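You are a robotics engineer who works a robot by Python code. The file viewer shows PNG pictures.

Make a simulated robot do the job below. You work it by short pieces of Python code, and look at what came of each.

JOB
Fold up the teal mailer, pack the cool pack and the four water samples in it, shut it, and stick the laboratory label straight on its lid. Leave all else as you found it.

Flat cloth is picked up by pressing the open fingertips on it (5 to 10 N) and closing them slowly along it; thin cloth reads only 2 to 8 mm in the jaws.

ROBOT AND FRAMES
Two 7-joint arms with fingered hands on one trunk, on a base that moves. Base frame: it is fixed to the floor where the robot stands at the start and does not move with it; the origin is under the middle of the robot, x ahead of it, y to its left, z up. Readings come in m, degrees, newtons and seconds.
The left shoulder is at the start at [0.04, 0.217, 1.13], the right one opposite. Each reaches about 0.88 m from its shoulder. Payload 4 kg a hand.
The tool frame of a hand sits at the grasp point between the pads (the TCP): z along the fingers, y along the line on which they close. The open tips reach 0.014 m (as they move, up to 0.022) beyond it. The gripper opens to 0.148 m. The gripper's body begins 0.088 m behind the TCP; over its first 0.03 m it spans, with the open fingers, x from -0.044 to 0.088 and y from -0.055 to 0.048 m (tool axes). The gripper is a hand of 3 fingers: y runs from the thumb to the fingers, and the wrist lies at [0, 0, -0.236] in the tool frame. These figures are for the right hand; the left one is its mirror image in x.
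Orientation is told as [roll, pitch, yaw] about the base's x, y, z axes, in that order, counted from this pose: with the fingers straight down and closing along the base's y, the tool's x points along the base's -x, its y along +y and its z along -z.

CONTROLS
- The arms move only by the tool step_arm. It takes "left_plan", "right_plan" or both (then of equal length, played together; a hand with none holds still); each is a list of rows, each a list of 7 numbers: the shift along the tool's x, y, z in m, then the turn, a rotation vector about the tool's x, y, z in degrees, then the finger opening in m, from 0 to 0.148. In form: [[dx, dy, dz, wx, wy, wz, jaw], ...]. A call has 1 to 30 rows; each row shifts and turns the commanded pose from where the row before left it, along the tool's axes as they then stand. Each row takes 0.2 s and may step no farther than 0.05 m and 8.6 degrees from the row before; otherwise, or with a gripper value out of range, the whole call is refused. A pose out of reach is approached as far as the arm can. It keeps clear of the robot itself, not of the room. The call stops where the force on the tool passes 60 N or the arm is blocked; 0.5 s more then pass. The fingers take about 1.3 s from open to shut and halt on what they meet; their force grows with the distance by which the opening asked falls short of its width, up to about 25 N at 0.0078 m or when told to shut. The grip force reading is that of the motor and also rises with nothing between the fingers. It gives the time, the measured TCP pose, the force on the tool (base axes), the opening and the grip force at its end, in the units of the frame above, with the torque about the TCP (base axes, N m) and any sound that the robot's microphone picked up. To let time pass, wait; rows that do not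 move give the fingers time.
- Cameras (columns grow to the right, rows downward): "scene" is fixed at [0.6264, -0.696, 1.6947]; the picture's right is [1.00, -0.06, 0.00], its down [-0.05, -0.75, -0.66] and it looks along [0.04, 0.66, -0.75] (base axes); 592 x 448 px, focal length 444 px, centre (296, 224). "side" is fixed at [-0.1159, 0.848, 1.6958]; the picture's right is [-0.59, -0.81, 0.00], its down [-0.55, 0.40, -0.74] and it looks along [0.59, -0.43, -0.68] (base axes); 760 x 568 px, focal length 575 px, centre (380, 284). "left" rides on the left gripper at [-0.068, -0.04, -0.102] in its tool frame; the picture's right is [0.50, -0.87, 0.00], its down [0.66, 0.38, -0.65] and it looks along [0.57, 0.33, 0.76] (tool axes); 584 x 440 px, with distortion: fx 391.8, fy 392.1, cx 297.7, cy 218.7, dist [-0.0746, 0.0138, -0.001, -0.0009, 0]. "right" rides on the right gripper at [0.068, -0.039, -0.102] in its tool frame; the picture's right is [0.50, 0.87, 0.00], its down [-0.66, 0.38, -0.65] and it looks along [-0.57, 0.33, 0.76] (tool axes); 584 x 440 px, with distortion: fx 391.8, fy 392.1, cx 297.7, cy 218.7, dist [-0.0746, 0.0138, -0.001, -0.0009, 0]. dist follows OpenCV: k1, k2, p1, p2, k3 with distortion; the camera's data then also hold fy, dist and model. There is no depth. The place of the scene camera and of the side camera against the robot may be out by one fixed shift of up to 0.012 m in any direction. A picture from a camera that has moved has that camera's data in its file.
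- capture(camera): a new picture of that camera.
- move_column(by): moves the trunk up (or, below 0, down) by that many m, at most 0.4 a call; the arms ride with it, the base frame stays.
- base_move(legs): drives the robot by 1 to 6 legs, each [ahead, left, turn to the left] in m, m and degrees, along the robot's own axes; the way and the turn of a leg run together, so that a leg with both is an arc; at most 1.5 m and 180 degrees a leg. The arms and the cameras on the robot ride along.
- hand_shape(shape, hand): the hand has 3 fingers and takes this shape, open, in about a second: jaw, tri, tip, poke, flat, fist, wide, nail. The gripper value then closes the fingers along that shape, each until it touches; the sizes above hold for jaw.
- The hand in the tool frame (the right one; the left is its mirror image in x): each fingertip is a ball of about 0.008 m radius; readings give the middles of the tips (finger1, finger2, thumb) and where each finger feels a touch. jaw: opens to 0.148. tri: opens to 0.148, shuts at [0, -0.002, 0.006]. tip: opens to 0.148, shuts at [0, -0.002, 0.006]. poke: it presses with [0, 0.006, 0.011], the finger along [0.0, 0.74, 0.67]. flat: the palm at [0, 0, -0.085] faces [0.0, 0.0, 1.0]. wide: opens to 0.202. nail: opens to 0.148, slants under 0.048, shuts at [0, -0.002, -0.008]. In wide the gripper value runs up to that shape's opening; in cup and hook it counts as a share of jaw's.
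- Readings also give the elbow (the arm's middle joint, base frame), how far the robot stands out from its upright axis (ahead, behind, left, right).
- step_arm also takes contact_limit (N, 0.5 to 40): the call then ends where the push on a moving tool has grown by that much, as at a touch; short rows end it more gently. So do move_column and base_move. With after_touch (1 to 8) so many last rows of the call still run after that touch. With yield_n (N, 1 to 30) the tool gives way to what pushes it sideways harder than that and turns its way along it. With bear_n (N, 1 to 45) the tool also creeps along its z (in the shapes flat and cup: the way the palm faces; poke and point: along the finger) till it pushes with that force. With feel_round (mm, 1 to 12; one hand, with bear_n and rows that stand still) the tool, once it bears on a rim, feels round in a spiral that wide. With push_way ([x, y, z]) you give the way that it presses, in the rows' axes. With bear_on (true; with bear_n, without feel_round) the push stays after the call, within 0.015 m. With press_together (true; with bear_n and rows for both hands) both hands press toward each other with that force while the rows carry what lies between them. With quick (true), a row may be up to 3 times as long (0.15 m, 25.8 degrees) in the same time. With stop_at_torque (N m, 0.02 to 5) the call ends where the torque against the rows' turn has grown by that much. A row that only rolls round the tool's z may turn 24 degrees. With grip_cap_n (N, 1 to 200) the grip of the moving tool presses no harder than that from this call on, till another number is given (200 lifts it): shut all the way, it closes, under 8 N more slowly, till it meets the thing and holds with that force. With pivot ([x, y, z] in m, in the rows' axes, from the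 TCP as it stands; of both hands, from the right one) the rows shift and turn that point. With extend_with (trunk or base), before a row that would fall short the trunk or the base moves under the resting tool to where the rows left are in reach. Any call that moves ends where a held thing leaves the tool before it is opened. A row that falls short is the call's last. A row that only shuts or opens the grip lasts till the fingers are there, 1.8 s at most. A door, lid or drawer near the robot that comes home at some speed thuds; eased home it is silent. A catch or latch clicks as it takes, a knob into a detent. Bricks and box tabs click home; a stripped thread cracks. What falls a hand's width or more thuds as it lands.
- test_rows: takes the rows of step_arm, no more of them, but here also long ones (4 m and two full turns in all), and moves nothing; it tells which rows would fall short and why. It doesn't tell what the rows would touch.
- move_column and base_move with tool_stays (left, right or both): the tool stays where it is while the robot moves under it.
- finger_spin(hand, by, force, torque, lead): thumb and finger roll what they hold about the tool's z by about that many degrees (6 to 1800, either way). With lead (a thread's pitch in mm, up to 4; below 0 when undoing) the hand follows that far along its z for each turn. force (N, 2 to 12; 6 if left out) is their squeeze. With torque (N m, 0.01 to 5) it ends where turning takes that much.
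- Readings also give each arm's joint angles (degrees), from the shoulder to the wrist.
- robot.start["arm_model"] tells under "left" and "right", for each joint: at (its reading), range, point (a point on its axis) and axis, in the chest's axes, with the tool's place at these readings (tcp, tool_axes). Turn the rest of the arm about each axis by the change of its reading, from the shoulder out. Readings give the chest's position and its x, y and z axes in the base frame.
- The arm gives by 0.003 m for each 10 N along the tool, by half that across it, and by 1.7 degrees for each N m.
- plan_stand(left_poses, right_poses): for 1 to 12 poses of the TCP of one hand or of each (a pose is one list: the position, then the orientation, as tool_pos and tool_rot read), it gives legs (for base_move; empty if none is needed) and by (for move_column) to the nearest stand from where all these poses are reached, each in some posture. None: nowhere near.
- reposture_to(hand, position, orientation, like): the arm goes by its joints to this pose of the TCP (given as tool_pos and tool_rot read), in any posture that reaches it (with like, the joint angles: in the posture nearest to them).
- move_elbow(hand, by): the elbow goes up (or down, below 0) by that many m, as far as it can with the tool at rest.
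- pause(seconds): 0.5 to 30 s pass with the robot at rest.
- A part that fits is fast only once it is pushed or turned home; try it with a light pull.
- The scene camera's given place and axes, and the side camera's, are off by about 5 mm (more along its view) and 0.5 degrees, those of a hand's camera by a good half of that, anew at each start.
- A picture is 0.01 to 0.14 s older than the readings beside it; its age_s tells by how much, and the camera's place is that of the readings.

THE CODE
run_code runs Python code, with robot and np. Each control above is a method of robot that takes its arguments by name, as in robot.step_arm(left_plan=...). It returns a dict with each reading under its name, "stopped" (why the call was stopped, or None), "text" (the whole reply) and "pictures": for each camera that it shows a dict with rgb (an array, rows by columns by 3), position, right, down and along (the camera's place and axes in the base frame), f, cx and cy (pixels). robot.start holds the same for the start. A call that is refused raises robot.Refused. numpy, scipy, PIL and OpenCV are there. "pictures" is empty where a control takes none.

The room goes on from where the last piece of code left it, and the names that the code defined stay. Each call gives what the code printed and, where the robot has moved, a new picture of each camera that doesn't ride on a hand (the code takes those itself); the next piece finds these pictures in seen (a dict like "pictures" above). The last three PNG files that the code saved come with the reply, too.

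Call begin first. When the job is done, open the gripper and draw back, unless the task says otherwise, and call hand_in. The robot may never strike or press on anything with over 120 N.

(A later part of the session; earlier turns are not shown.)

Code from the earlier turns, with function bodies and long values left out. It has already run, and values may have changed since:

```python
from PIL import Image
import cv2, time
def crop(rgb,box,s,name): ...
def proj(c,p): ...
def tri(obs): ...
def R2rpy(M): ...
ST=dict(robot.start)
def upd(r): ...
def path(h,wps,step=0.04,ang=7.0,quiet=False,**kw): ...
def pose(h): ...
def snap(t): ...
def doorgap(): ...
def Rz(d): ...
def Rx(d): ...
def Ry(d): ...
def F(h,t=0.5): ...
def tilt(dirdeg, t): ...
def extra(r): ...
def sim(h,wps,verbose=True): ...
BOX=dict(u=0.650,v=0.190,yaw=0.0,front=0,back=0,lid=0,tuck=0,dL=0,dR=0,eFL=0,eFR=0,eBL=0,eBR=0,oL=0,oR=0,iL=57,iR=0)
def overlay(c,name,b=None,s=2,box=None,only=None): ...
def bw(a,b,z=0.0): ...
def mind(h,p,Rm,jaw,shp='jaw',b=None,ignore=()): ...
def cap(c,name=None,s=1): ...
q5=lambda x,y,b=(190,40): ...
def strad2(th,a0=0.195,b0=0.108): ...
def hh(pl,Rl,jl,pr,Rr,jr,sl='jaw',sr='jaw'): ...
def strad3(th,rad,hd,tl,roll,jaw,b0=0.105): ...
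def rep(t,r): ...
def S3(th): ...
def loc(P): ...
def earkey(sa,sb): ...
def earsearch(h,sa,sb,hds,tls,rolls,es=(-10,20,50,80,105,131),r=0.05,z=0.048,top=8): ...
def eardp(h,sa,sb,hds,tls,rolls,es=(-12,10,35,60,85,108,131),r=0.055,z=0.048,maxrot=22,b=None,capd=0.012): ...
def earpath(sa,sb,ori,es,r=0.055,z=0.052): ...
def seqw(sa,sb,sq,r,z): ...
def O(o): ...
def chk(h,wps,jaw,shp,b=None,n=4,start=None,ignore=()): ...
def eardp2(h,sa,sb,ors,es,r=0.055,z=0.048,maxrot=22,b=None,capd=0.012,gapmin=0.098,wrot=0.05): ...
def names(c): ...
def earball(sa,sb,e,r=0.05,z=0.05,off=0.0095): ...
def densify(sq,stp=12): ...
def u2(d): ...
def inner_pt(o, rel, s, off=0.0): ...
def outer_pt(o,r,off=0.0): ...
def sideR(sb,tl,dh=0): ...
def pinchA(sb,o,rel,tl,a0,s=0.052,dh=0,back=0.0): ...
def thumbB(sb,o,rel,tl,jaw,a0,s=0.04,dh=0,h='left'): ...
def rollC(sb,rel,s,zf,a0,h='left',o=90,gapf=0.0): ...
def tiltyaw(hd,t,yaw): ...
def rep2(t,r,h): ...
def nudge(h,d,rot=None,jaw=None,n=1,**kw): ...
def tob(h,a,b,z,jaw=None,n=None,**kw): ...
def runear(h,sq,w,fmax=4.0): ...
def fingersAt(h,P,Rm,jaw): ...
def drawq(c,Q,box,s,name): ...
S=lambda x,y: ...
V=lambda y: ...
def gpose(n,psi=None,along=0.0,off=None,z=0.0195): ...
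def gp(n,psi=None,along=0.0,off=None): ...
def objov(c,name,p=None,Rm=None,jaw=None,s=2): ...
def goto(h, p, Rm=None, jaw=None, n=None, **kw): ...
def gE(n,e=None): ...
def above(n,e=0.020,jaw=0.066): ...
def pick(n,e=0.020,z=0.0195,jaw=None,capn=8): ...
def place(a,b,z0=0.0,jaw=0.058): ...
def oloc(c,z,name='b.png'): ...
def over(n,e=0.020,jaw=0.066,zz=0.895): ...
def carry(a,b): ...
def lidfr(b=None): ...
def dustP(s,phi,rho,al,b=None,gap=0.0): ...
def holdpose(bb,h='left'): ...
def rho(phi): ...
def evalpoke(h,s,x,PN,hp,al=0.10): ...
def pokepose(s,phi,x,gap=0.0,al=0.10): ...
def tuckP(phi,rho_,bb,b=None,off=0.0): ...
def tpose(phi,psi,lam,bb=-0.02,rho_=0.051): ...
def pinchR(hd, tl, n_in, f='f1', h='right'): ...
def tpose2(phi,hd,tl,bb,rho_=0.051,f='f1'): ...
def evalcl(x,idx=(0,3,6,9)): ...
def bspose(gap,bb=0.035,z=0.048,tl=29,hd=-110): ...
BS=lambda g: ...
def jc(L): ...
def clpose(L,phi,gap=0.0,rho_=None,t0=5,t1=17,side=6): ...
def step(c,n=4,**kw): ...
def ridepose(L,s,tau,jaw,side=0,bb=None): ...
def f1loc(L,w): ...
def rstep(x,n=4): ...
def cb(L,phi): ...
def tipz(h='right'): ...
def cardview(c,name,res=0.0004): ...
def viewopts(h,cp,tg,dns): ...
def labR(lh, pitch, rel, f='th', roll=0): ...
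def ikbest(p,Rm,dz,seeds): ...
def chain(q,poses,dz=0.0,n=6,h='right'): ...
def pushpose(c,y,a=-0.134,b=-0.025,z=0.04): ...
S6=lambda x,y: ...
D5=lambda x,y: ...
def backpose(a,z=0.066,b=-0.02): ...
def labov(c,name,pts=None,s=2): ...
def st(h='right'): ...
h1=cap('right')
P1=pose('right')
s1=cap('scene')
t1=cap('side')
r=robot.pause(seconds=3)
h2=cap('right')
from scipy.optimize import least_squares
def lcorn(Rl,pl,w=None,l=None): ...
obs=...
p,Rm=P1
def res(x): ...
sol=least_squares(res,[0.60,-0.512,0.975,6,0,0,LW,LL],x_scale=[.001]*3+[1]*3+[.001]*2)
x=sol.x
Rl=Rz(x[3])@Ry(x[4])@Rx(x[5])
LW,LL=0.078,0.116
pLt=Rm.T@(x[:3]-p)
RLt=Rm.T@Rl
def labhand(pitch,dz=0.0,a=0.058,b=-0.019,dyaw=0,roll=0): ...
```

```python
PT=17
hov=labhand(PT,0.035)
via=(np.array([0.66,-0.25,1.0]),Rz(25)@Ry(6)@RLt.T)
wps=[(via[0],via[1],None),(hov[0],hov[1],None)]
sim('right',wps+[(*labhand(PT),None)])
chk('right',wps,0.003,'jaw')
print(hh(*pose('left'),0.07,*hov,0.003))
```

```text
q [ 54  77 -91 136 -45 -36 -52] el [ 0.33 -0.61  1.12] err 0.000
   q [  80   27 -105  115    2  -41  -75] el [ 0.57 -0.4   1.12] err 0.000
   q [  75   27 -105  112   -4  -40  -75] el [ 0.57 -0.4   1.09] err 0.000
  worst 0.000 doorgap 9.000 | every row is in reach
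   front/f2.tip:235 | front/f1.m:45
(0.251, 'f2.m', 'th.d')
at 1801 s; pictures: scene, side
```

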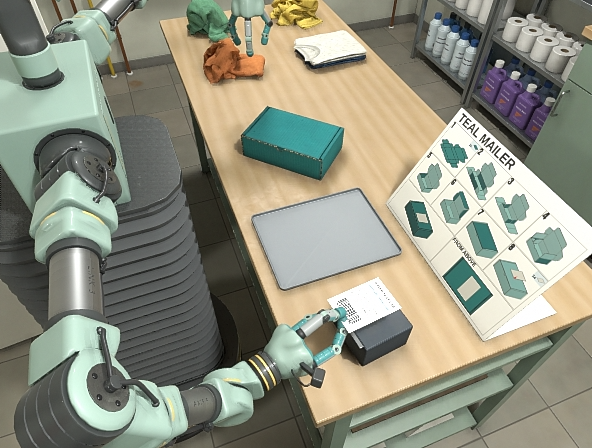

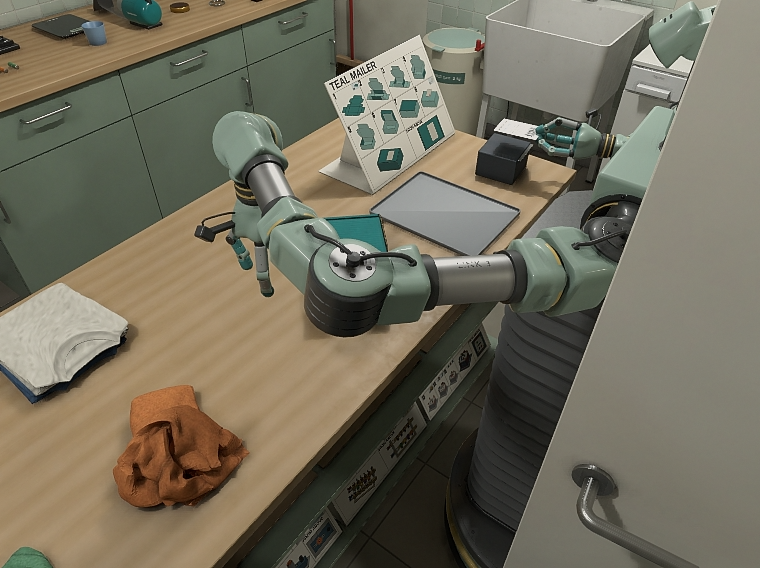

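```python
r=path('right',wps[:1],step=0.015,ang=3);st()
h3=cap('right','a.png',1.5)
```

```text
R p [ 0.6618 -0.2474  1.0022] r [-85.3  -0.6 125.7] F [-0.8 -0.3 -0.1] w 0.0093 g 14.4 el [ 0.33 -0.61  1.12] q [ 53  78 -89 137 -44 -35 -54]
[ 0.6618 -0.2479  1.0017] F [ 0.31  0.32 -0.5 ] w 0.0093 g 15.1 [[0.0065, 0.0032, 0.0027], [-0.005, 0.0017, 0.0035], [-0.0004, -0.0083, 0.004]] [None, None, [-0.0006, -0.0039, 0.0034]]
at 1807 s; pictures: scene, side, a.png
```

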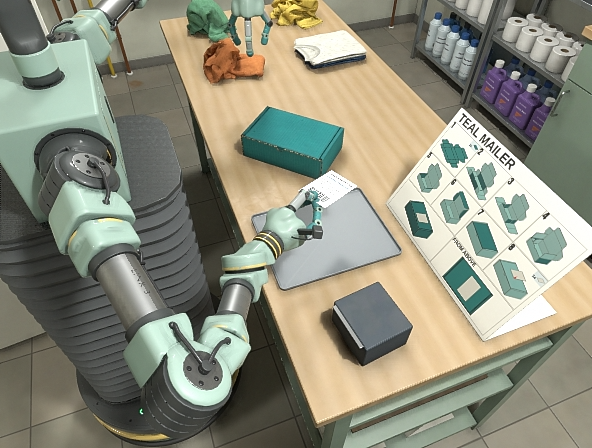

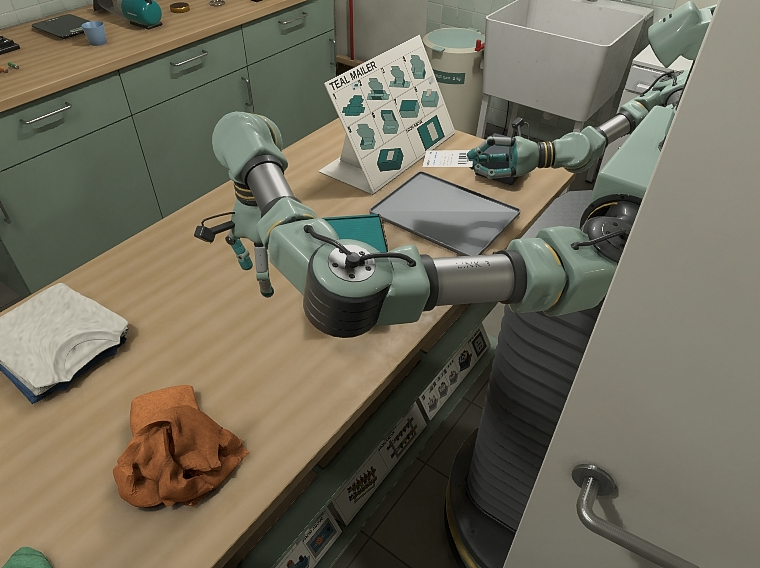

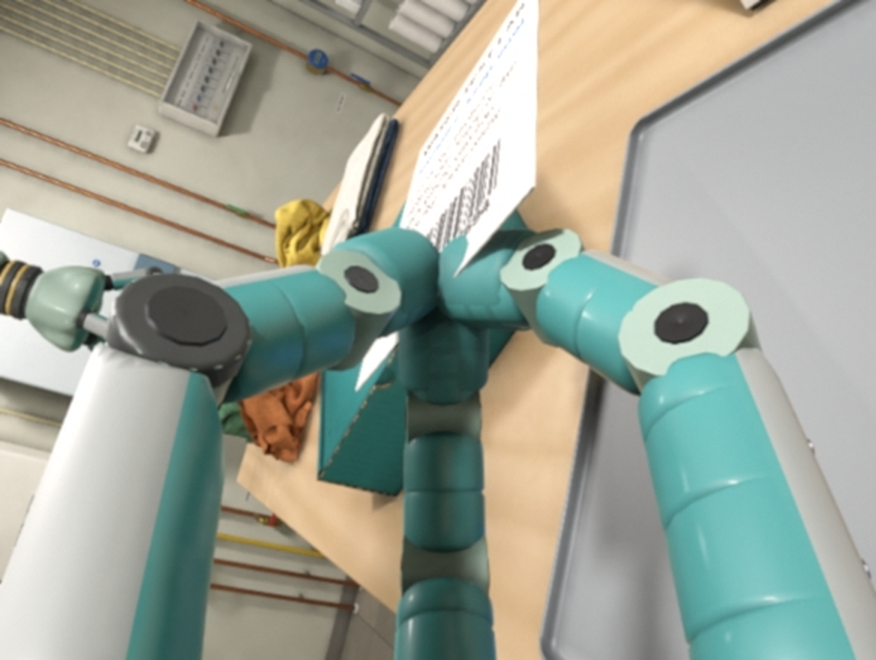

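```python
r=path('right',wps[1:],step=0.015,ang=3);r=goto('right',*hov);st()
h4=cap('right');overlay(h4,'a.png',s=1.5,only=['lid'])
def labpts():
    p,Rm=pose('right');C=lcorn(Rm@RLt,p+Rm@pLt);return np.array([C[k] for k in('nearR','nearL','farL','farR')])
print(loc(labpts()))
s3=cap('scene');labov(s3,'b.png',labpts(),s=5);im=Image.open('b.png').crop((220*5,80*5,380*5,200*5));im.save('b.png')
cp=bw(0.07,0.04,0.33);tg=bw(0,-0.01,0.08)
viewopts('left',cp,tg,[(np.cos(np.radians(a)),np.sin(np.radians(a)),0) for a in (30,50,70,90,110)])
```

```text
R p [0.7316 0.0494 0.9831] r [-74.4  -1.9 143.2] F [-0.5  1.3 -0.1] w 0.0093 g 14.6 el [ 0.57 -0.41  1.11] q [  78   28 -102  116    4  -42  -80]
[0.7329 0.051  0.9824] F [ 0.29 -0.73 -0.4 ] w 0.0093 g 15.0 [[0.0065, 0.0032, 0.0027], [-0.005, 0.0017, 0.0035], [-0.0004, -0.0083, 0.004]] [None, None, [0.0004, -0.0039, 0.0037]] 
[[-0.0517 -0.059   0.1398]
 [-0.0516  0.019   0.1403]
 [ 0.0593  0.0191  0.1065]
 [ 0.0592 -0.0589  0.106 ]]
(np.float64(0.8660254037844387), np.float64(0.49999999999999994), 0) [0.762 0.137 1.053] [-0.62 -0.53 -0.58] [  99.   13. -144.   22.  -73.  162.   79.] [0.6  0.24 1.22] 0.013 4
(np.float64(0.6427876096865394), np.float64(0.766044443118978), 0) [0.763 0.135 1.054] [-0.47 -0.7  -0.53] [  89.   20.  -86.   21. -113.  162.  107.] [0.6  0.27 1.18] 0.0 0
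(np.float64(0.3420201433256688), np.float64(0.9396926207859083), 0) [0.765 0.134 1.054] [-0.27 -0.82 -0.51] [ 81.  36. -71.  52. -85. 119. 170.] [0.55 0.37 1.15] 0.0 0
(np.float64(6.123233995736766e-17), np.float64(1.0), 0) [0.768 0.134 1.054] [-0.03 -0.86 -0.51] [  69.   43.  -52.   73.  -88.  100. -152.] [0.52 0.41 1.1 ] 0.0 0
(np.float64(-0.3420201433256687), np.float64(0.9396926207859084), 0) [0.77  0.134 1.053] [ 0.2  -0.82 -0.54] [  64.   49.  -49.   89.  -90.   81. -117.] [0.48 0.44 1.09] 0.0 0
at 1813 s; pictures: scene, side, a.png, b.png
```

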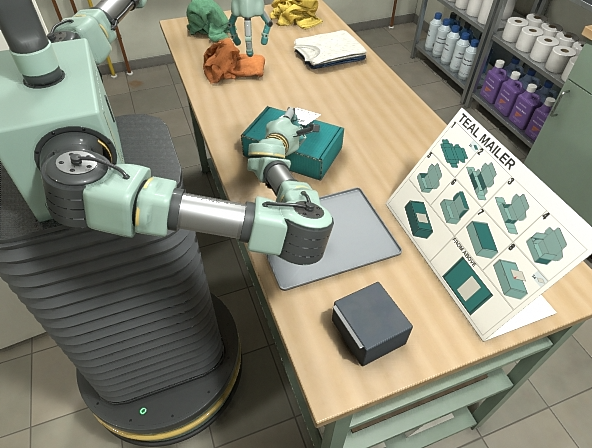

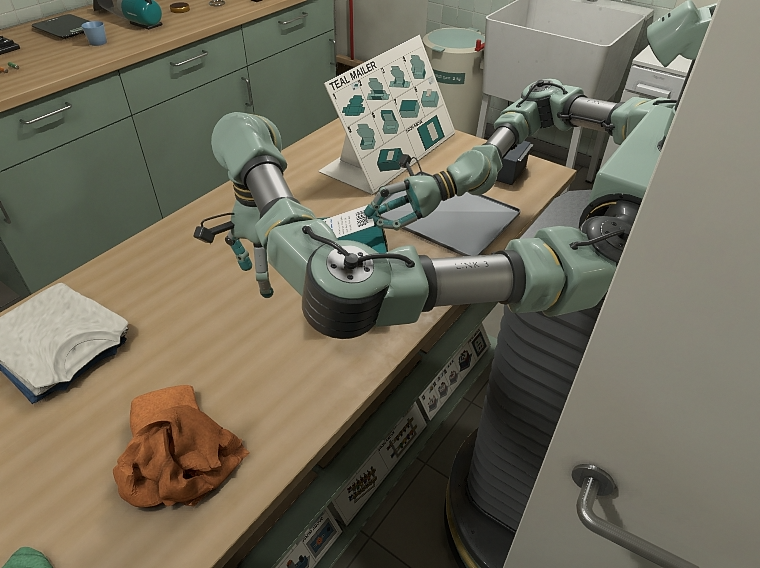

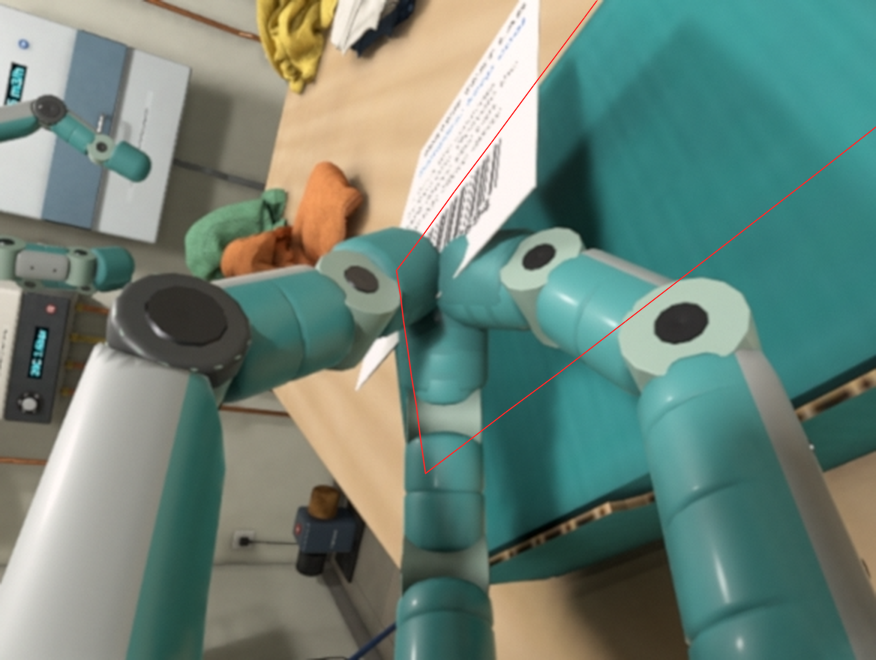

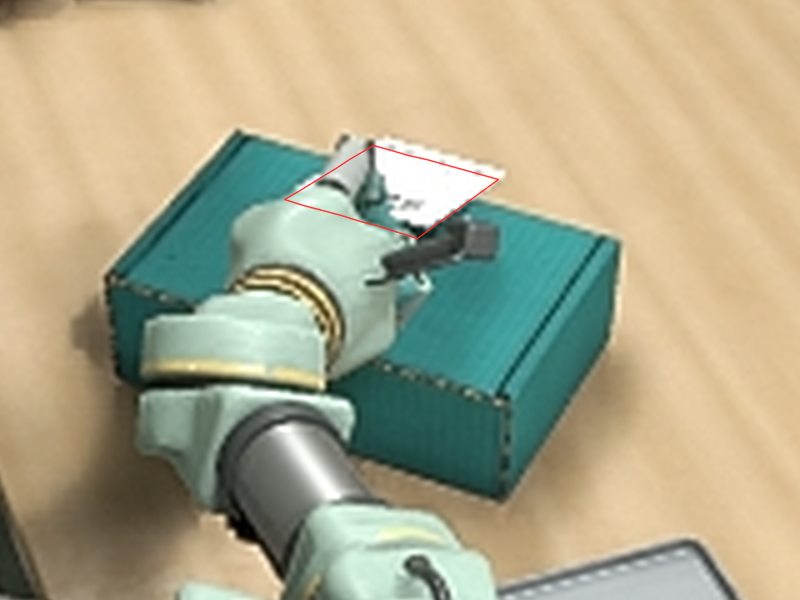

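```python
pv=bw(0.10,0.04,0.19);Rv=V(85)
w=[(pv,Rv,0.13)];sim('left',w);print(hh(pv,Rv,0.13,*pose('right'),0.003))
r=path('left',w,step=0.025,ang=4);print(doorgap())
l1=cap('left');labov(l1,'a.png',labpts())
```

```text
q [  97   33  -88   71 -128  121   -8] el [0.56 0.35 1.23] err 0.000
  worst 0.000 doorgap 0.176 | every row is in reach
(0.078, 'f2.tip', 'th.d')
L p [0.797  0.201  1.0329] r [ 0.3  0.1 85.1] F [0.3 0.2 0.2] w 0.1307 g 0.0 el [0.56 0.35 1.23] q [  98   34  -88   73 -127  121   -7]
0.196
at 1815 s; pictures: scene, side, a.png
```

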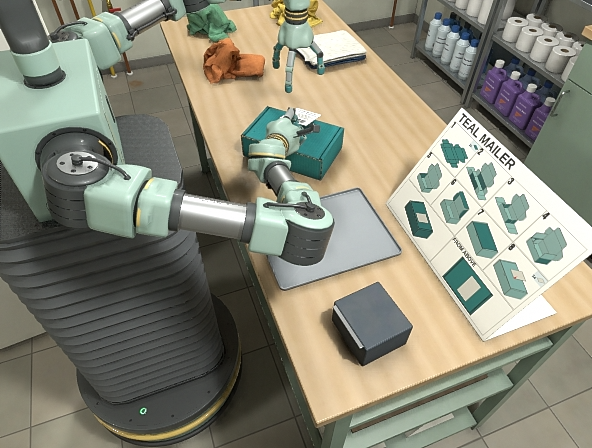

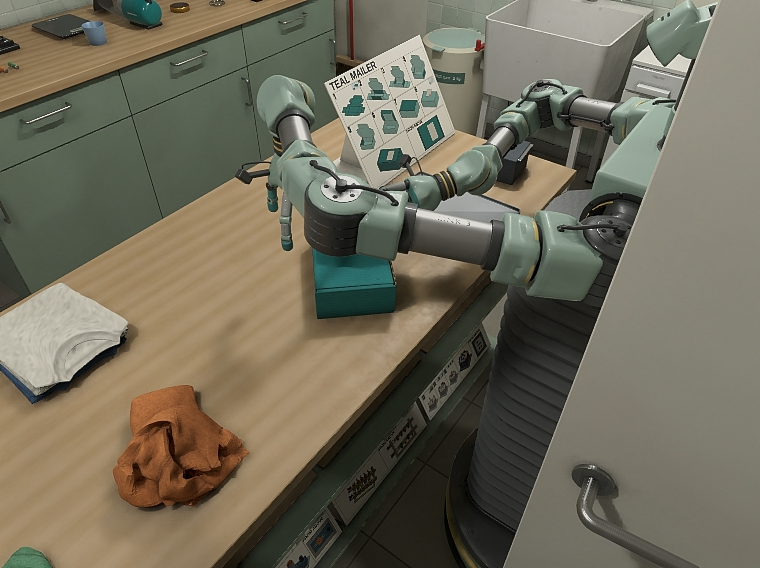

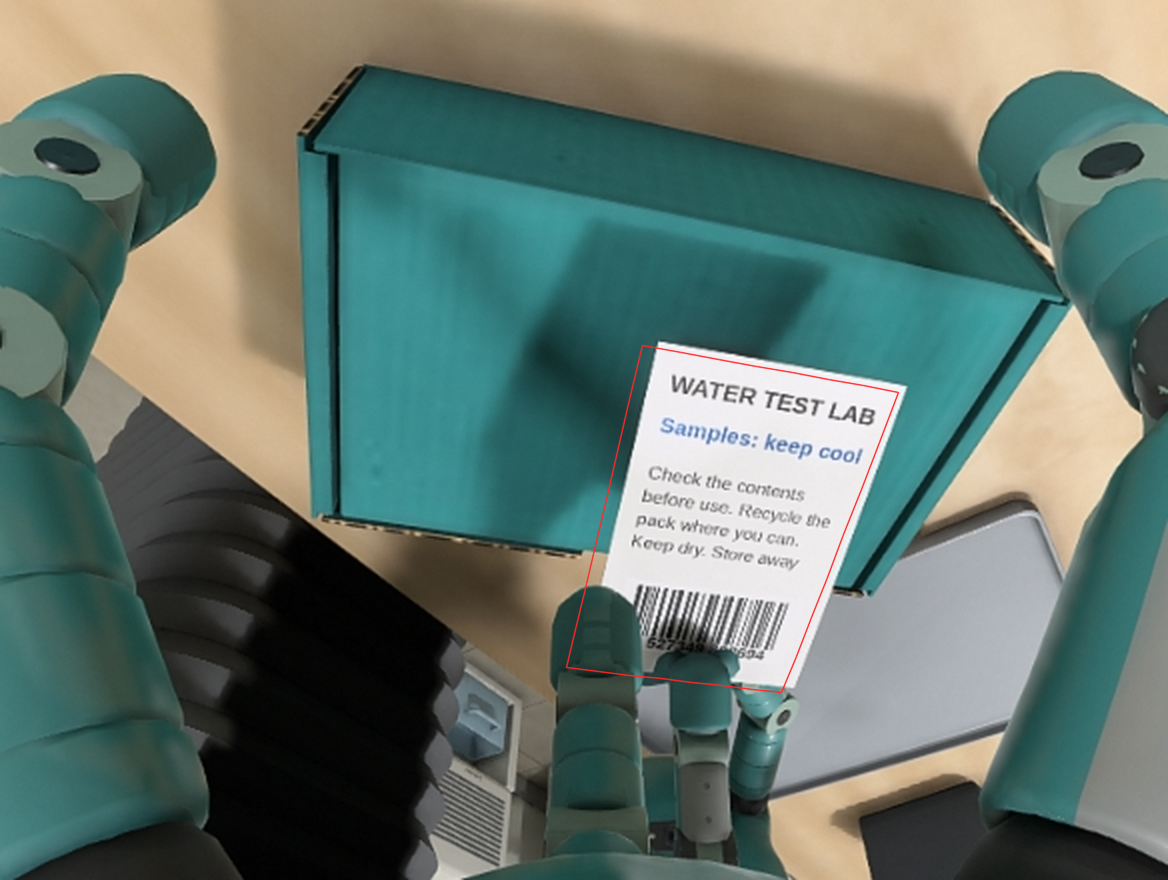

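```python
oloc(l1,0.0725,'a.png')
pv2=bw(0.06,0.07,0.20);Rv2=tilt(BOX['yaw']+20,15)@V(110)
w=[(pv2,Rv2,0.14)];sim('left',w);print(hh(pv2,Rv2,0.14,*pose('right'),0.003))
r=path('left',w,step=0.025,ang=4);print(doorgap())
l2=cap('left');labov(l2,'b.png',labpts());oloc(l2,0.0725,'c.png')
```

```text
q [  99   36  -89   95 -143  131   30] el [0.55 0.36 1.24] err 0.000
  worst 0.000 doorgap 0.194 | every row is in reach
(0.054, 'f2.d', 'th.d')
L p [0.747  0.1954 1.0435] r [-11.5 -10.2 110.9] F [-0.1 -0.6  0. ] w 0.1403 g 0.1 el [0.55 0.37 1.25] q [ 101   36  -90   97 -141  130   32]
0.191
at 1818 s; pictures: scene, side, a.png, b.png, c.png
```

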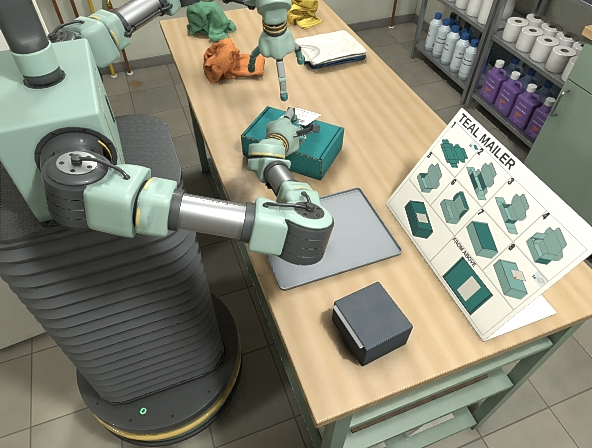

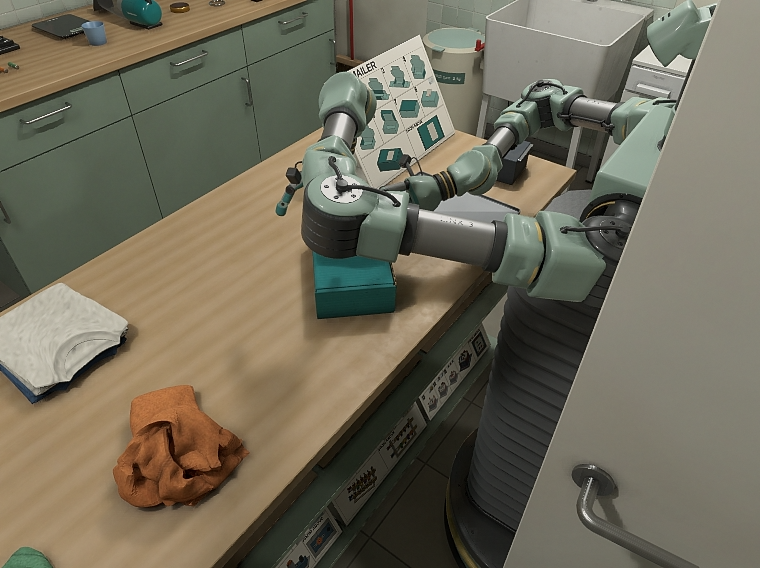

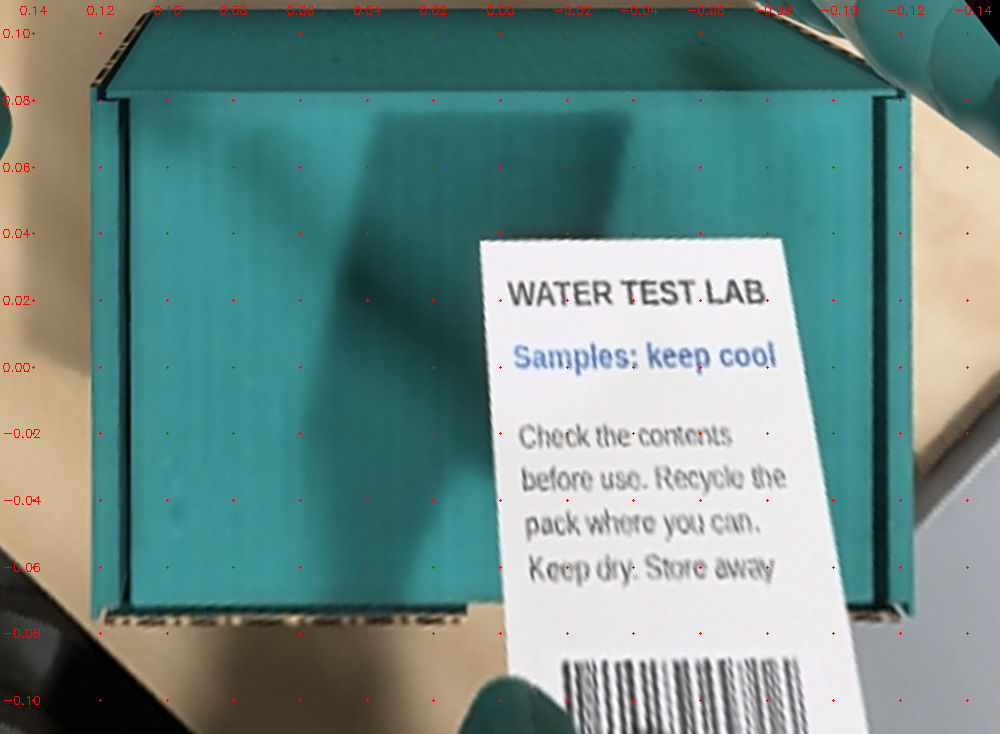

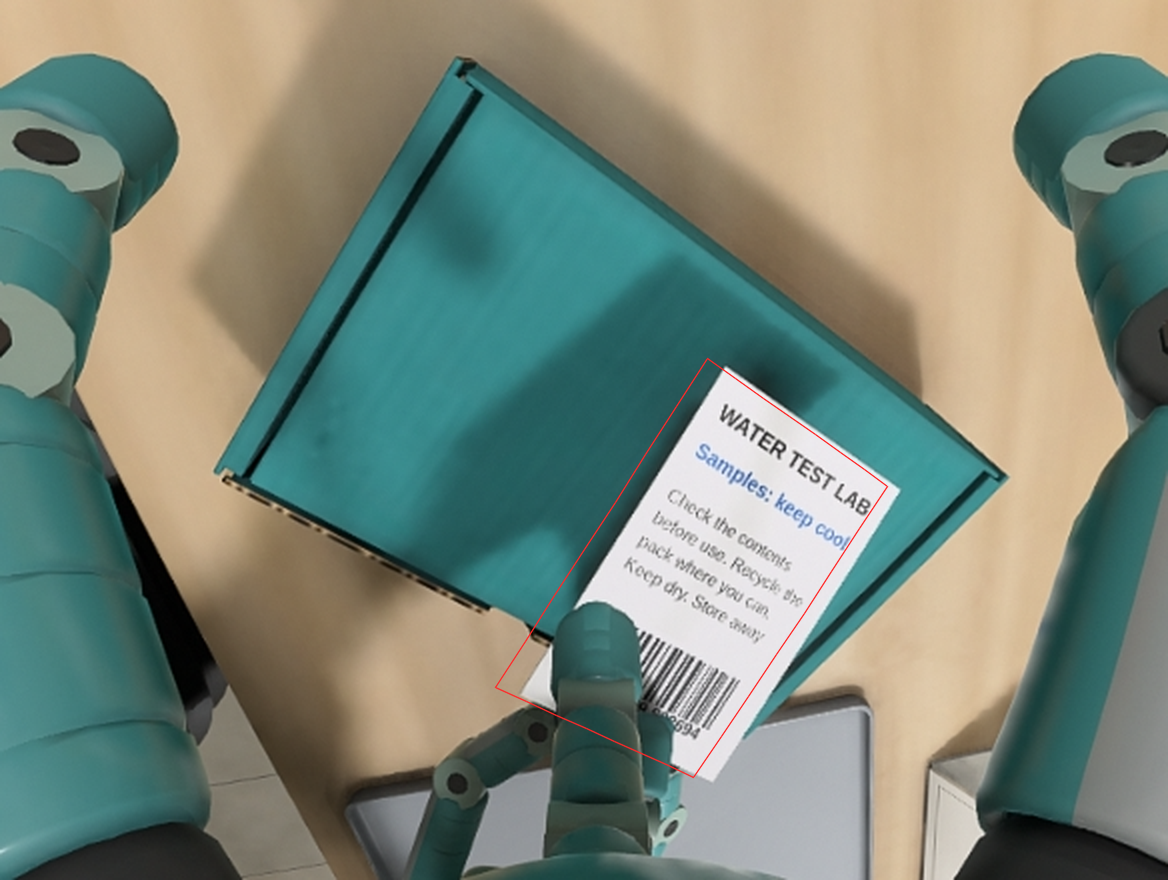

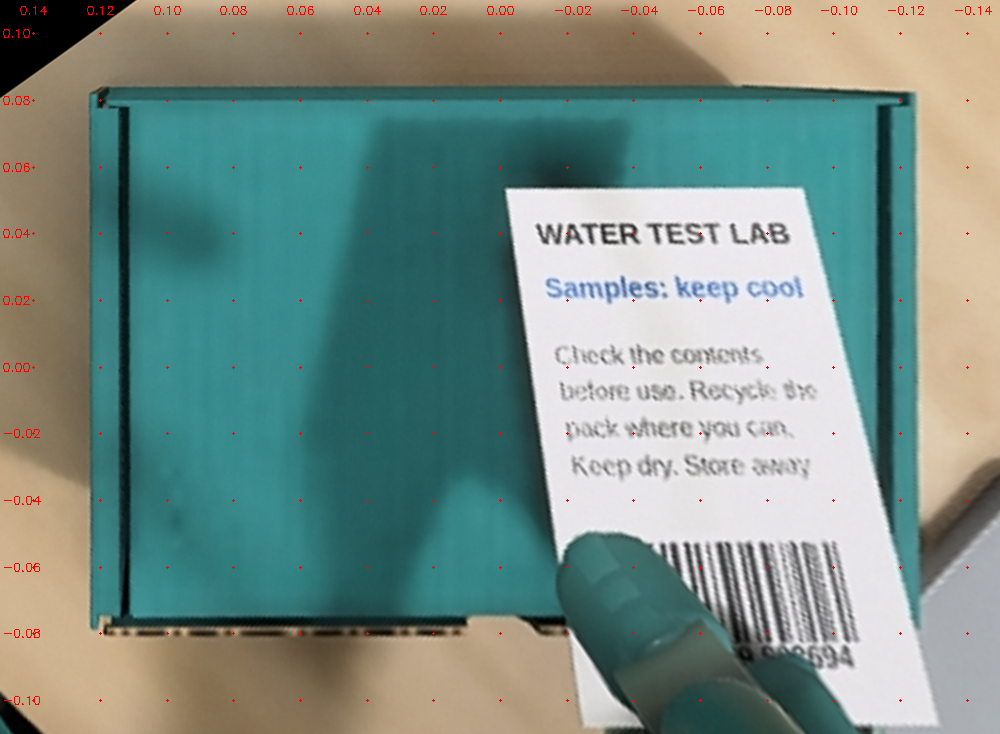

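```python
T2=lambda a,b:tri([(l1,a[0]/2,a[1]/2),(l2,b[0]/2,b[1]/2)])
for n,a,b in [('lab farL',(658,341),(725,366)),('lab farR',(907,386),(900,489)),('lab nearR',(796,687),(712,782)),('lid BL',(339,156),(483,94)),('lid BR',(1040,299),(984,472)),('lid FL',(340,514),(251,478))]:
    P,e=T2(a,b);print(n,loc(P),e)
obs=[(l1,'farL',658/2,341/2),(l1,'farR',907/2,386/2),(l1,'nearR',796/2,687/2),(l2,'farL',725/2,366/2),(l2,'farR',900/2,489/2),(l2,'nearR',712/2,782/2),(l2,'nearL',520/2,695/2)]
def res(x):
    Rl=Rz(x[3])@Ry(x[4])@Rx(x[5]);C=lcorn(Rl,x[:3],x[6],x[7])
    return np.concatenate([(proj(c_,C[k])[0]-[u,v]) for c_,k,u,v in obs])
p,Rm=pose('right')
sol=least_squares(res,[*(p+Rm@pLt),43,17,0,LW,LL],x_scale=[.001]*3+[1]*3+[.001]*2);x=sol.x;print(x.round(4),res(x).round(1))
Rl=Rz(x[3])@Ry(x[4])@Rx(x[5]);print('in tool: near centre',(Rm.T@(x[:3]-p)).round(4),'axes',(Rm.T@Rl).round(3));print({k:loc(v) for k,v in lcorn(Rl,x[:3],x[6],x[7]).items()})
```

```text
lab farL [0.059  0.0135 0.1055] [0.0003, 0.0003]
lab farR [ 0.0593 -0.0636  0.1051] [0.0003, 0.0003]
lab nearR [-0.053  -0.0662  0.1388] [0.0004, 0.0004]
lid BL [0.078  0.1121 0.0678] [0.0004, 0.0004]
lid BR [ 0.0781 -0.1165  0.0674] [0.0013, 0.0013]
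lid FL [-0.0755  0.1117  0.0688] [0.0007, 0.0007]
[ 0.7322  0.0496  0.9841 43.7343 17.9245  0.6549  0.0773  0.1163] [ 0.5  0.5  0.6 -0.1 -0.1  0.9 -0.3 -0.  -0.4 -0.6  0.2 -0.8 -0.4 -0.1]
in tool: near centre [ 0.0014 -0.0011 -0.0007] axes [[ 0.172 -0.985  0.018]
 [ 0.043 -0.01  -0.999]
 [ 0.984  0.173  0.041]]
{'nearR': array([-0.0514, -0.065 ,  0.1402]), 'nearL': array([-0.0518,  0.0123,  0.1411]), 'farL': array([0.0588, 0.0134, 0.1053]), 'farR': array([ 0.0592, -0.064 ,  0.1044])}
at 1818 s; pictures: none, as the robot has not moved
```

```python
LW,LL=0.0773,0.1163
pLt=Rm.T@(x[:3]-p);RLt=Rm.T@Rl
def labhand(pitch,dz=0.0,a=0.059,b=-0.0205,dyaw=0.1,roll=0):
    Rl=Rz(BOX['yaw']+dyaw)@Ry(pitch)@Rx(roll);far=bw(a,b,0.0685+dz);near=far-Rl@np.array([LL,0,0])
    Rh=Rl@RLt.T;return near-Rh@pLt,Rh
PT=17.5
tp=labhand(PT,0.007);print(tp[0],mind('right',*labhand(PT,0.002),0.003),mind('right',*labhand(PT,0.002),0.02))
r=goto('right',*tp,contact_limit=2.0);r=goto('right',*tp,contact_limit=2.0);st()
l3=cap('left');labov(l3,'a.png',labpts());oloc(l3,0.0685,'b.png');print(loc(labpts()))
h5=cap('right','c.png',1.5)
```

```text
[0.7271 0.0548 0.9528] (np.float64(0.009575763103432566), 'front/f1.m') (np.float64(0.005716514010115893), 'front/f1.m')
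[0.7278 0.0544 0.9548] F [ 0.16 -0.16  0.2 ] w 0.0093 g 15.1 [[0.0065, 0.0032, 0.0027], [-0.005, 0.0017, 0.0035], [-0.0004, -0.0083, 0.004]] [None, None, [-0.0001, -0.0035, 0.0035]] 
[[-0.0517 -0.0601  0.1126]
 [-0.0516  0.0172  0.1123]
 [ 0.0594  0.017   0.0776]
 [ 0.0593 -0.0603  0.0779]]
at 1821 s; pictures: scene, side, a.png, b.png, c.png
```

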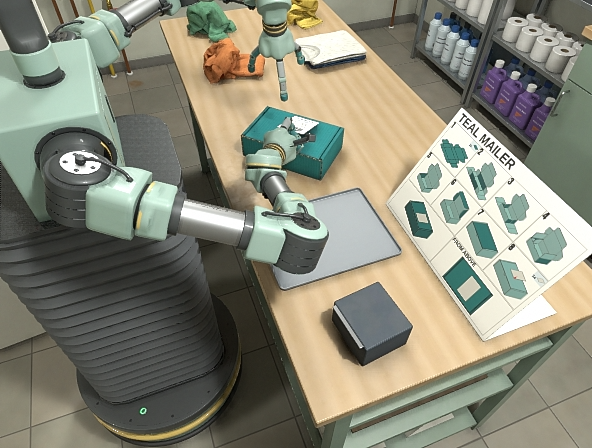

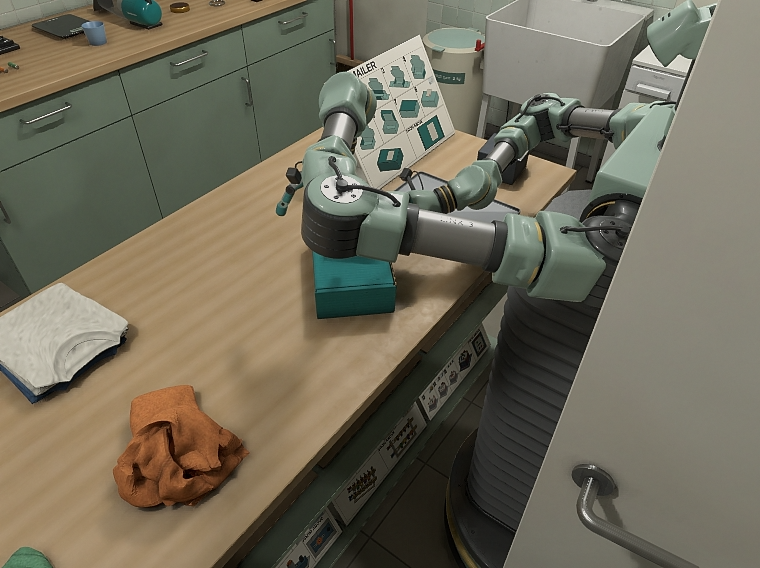

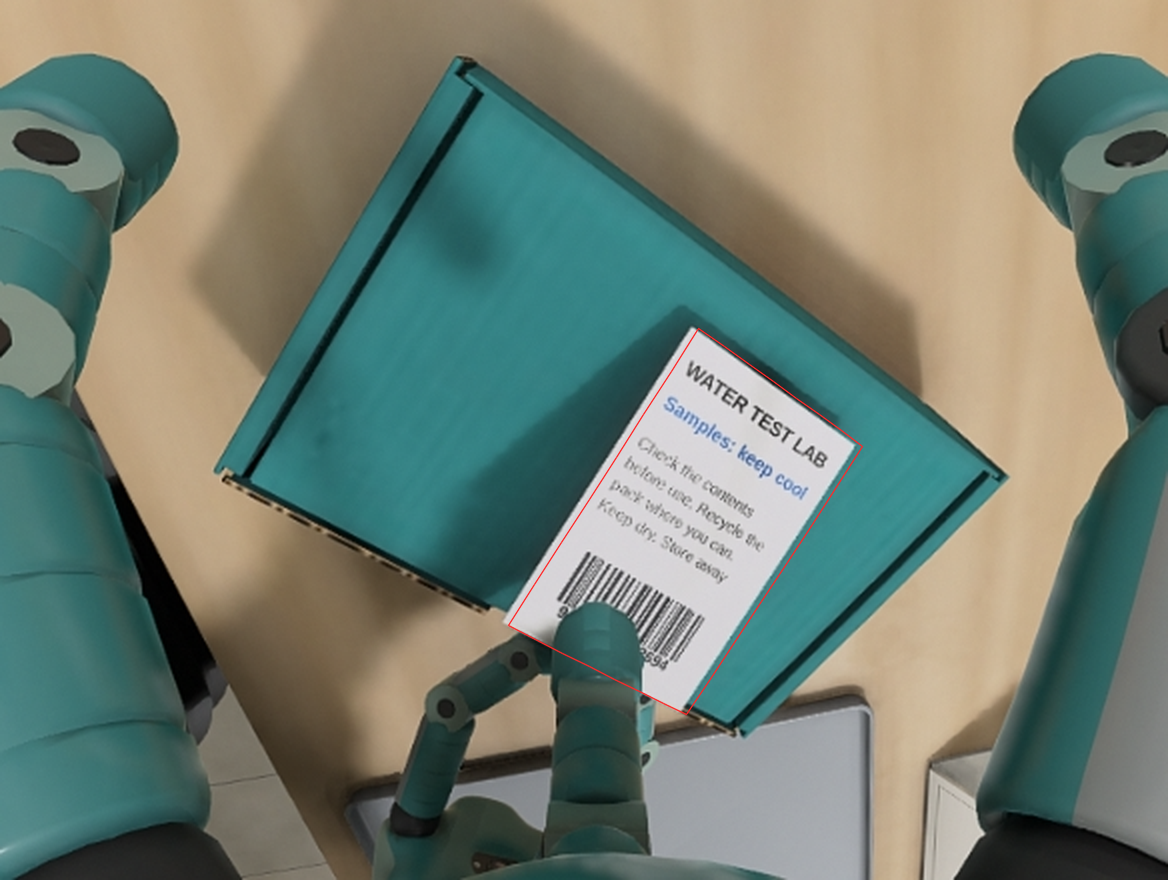

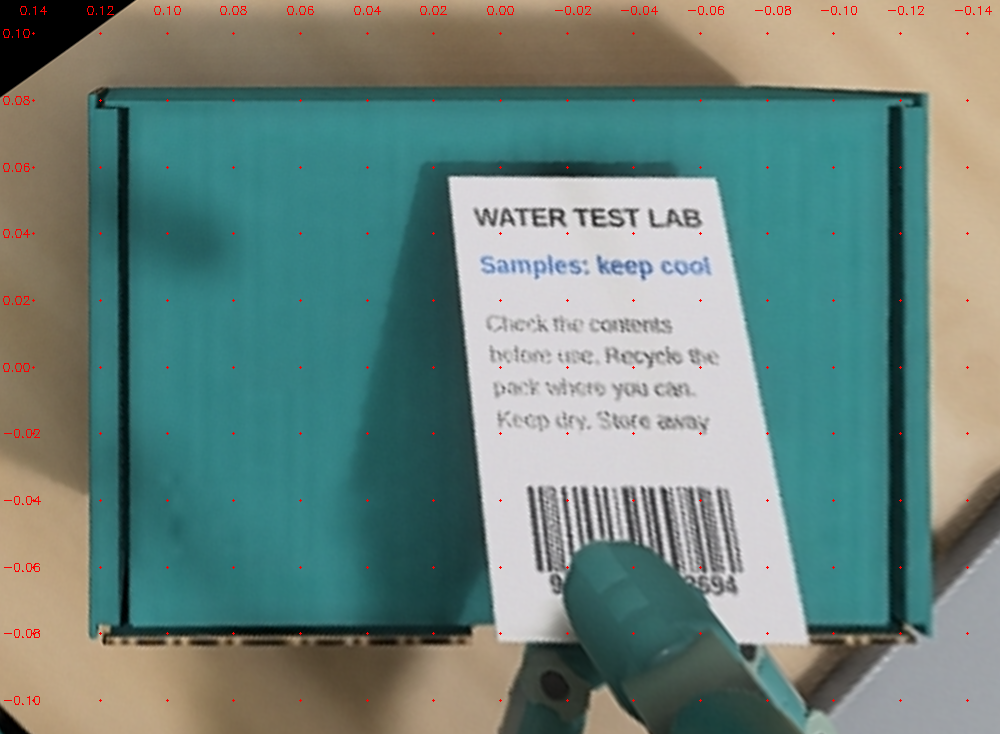

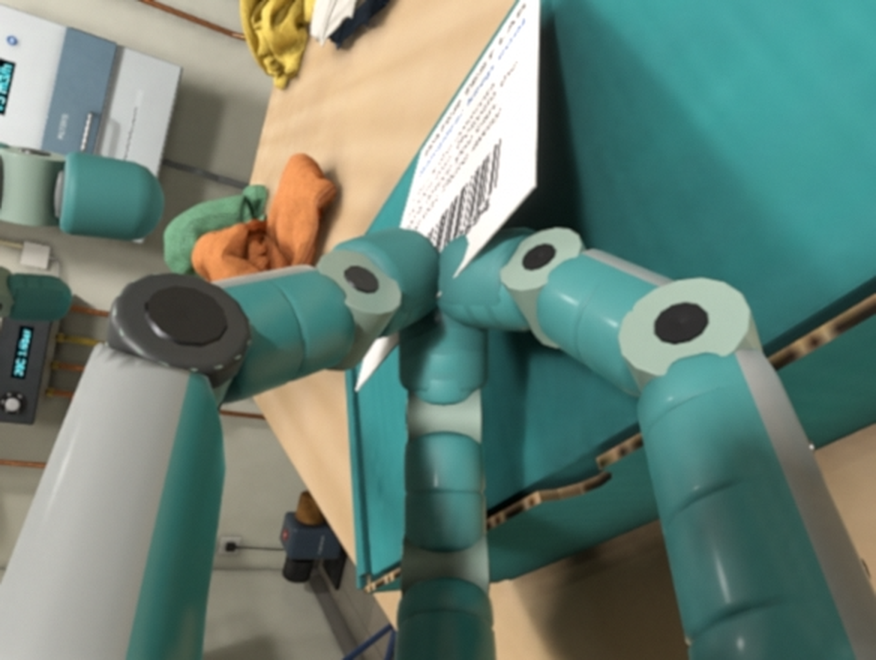

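```python
def rect(c,z,a0,a1,b0,b1,res=0.00015):
    As=np.arange(a1,a0,-res);Bs=np.arange(b1,b0,-res);X,Y=np.meshgrid(As,Bs,indexing='ij')
    P=np.stack([X.ravel(),Y.ravel(),np.full(X.size,z)],1)@Rz(BOX['yaw']).T+bw(0,0,0)
    uv=proj(c,P).reshape(*X.shape,2).astype(np.float32);return cv2.remap(c['rgb'],uv[...,0]-0.5,uv[...,1]-0.5,cv2.INTER_CUBIC)
ims=[rect(l3,0.0695,0.045,0.085,-0.08,0.05)]
for i in range(2):
    r=nudge('right',[0,0,-0.0025],None,None,1,contact_limit=1.5);print(r['stopped'],extra(r));st()
    print('   mean',F('right',1.0),ST['right_moment'],loc(labpts())[2:].tolist())
    l4=cap('left');ims.append(rect(l4,0.0695,0.045,0.085,-0.08,0.05))
Image.fromarray(np.vstack(ims)).save('a.png')
```

```text
None 
[0.7271 0.0545 0.9503] F [ 0.   -0.32 -0.6 ] w 0.0093 g 15.3 [[0.0065, 0.0032, 0.0027], [-0.005, 0.0017, 0.0035], [-0.0004, -0.0083, 0.004]] [None, None, [0.0007, -0.0044, 0.0039]] 
   mean [-0.1   0.03  0.5 ] [0.0, 0.0, -0.02] [[0.059, 0.0176, 0.0732], [0.0588, -0.0597, 0.0735]]
None 
[0.7276 0.0537 0.9491] F [-0.29  0.41 -0.5 ] w 0.0093 g 15.7 [[0.0065, 0.0032, 0.0027], [-0.005, 0.0017, 0.0035], [-0.0004, -0.0083, 0.004]] [None, None, [0.0008, -0.0037, 0.0036]] 
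   mean [-0.34 -0.41 -1.1 ] [0.04, -0.02, 0.0] [[0.0587, 0.0167, 0.072], [0.0586, -0.0606, 0.0723]]
at 1826 s; pictures: scene, side, a.png
```

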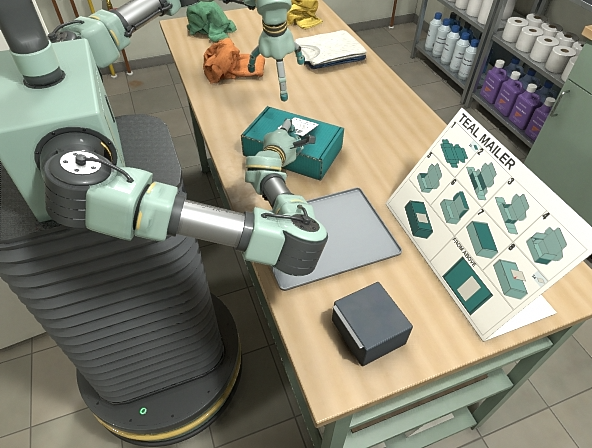

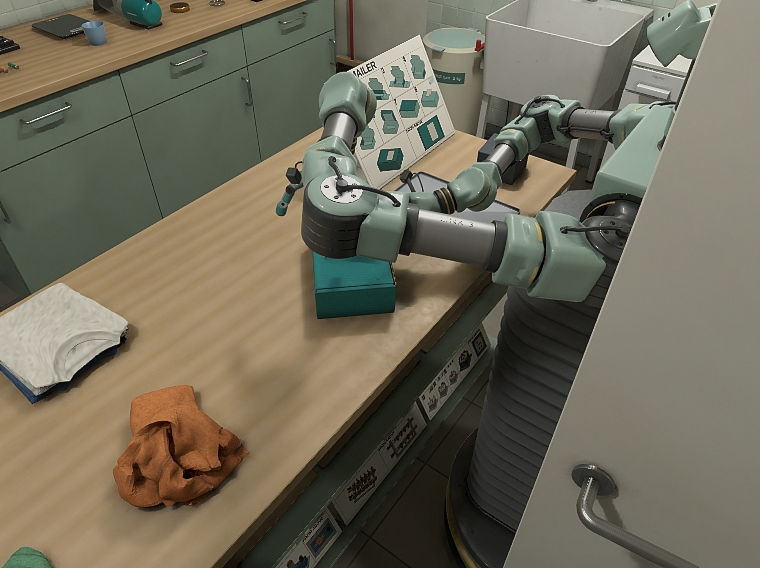

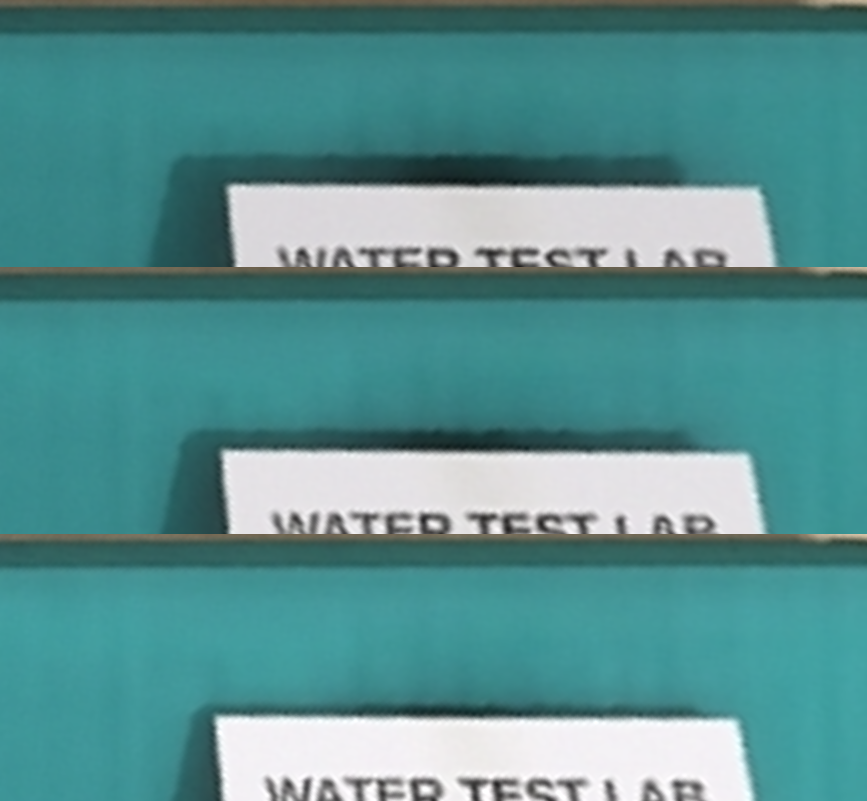

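```python
r=nudge('right',Rz(BOX['yaw'])@np.array([0,-0.0005,0]),[0,0,0.4],None,1);print(extra(r))
l4=cap('left');ims=[rect(l4,0.0695,0.045,0.085,-0.08,0.05)]
for i in range(2):
    r=nudge('right',[0,0,-0.0015],None,None,1,contact_limit=1.5);print(r['stopped'],extra(r));st()
    r=upd(robot.pause(seconds=1.5));print('   mean',r['right_mean force'],ST['right_moment'],loc(labpts())[2:].tolist())
    l4=cap('left');ims.append(rect(l4,0.0695,0.045,0.085,-0.08,0.05))
Image.fromarray(np.vstack(ims)).save('a.png');labov(l4,'b.png',labpts())
h5=cap('right','c.png',1.5)
```

```text
None 
[0.728  0.0541 0.9477] F [ 1.27 -0.31 -1.2 ] w 0.0093 g 15.3 [[0.0065, 0.0032, 0.0027], [-0.005, 0.0017, 0.0035], [-0.0004, -0.0083, 0.004]] [None, None, [0.0004, -0.0044, 0.0041]] 
   mean [-0.05, -0.05, -0.19] [-0.01, -0.01, -0.02] [[0.0591, 0.0174, 0.0705], [0.0596, -0.0599, 0.0707]]
None 
[0.7288 0.0551 0.9466] F [ 0.26 -0.82  0.1 ] w 0.0093 g 14.4 [[0.0065, 0.0032, 0.0027], [-0.005, 0.0017, 0.0035], [-0.0004, -0.0083, 0.004]] [None, None, [-0.0001, -0.0036, 0.0038]] 
   mean [-0.01, -0.41, 0.13] [-0.02, -0.01, -0.01] [[0.0603, 0.0176, 0.0694], [0.0607, -0.0597, 0.0696]]
at 1832 s; pictures: scene, side, a.png, b.png, c.png
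```

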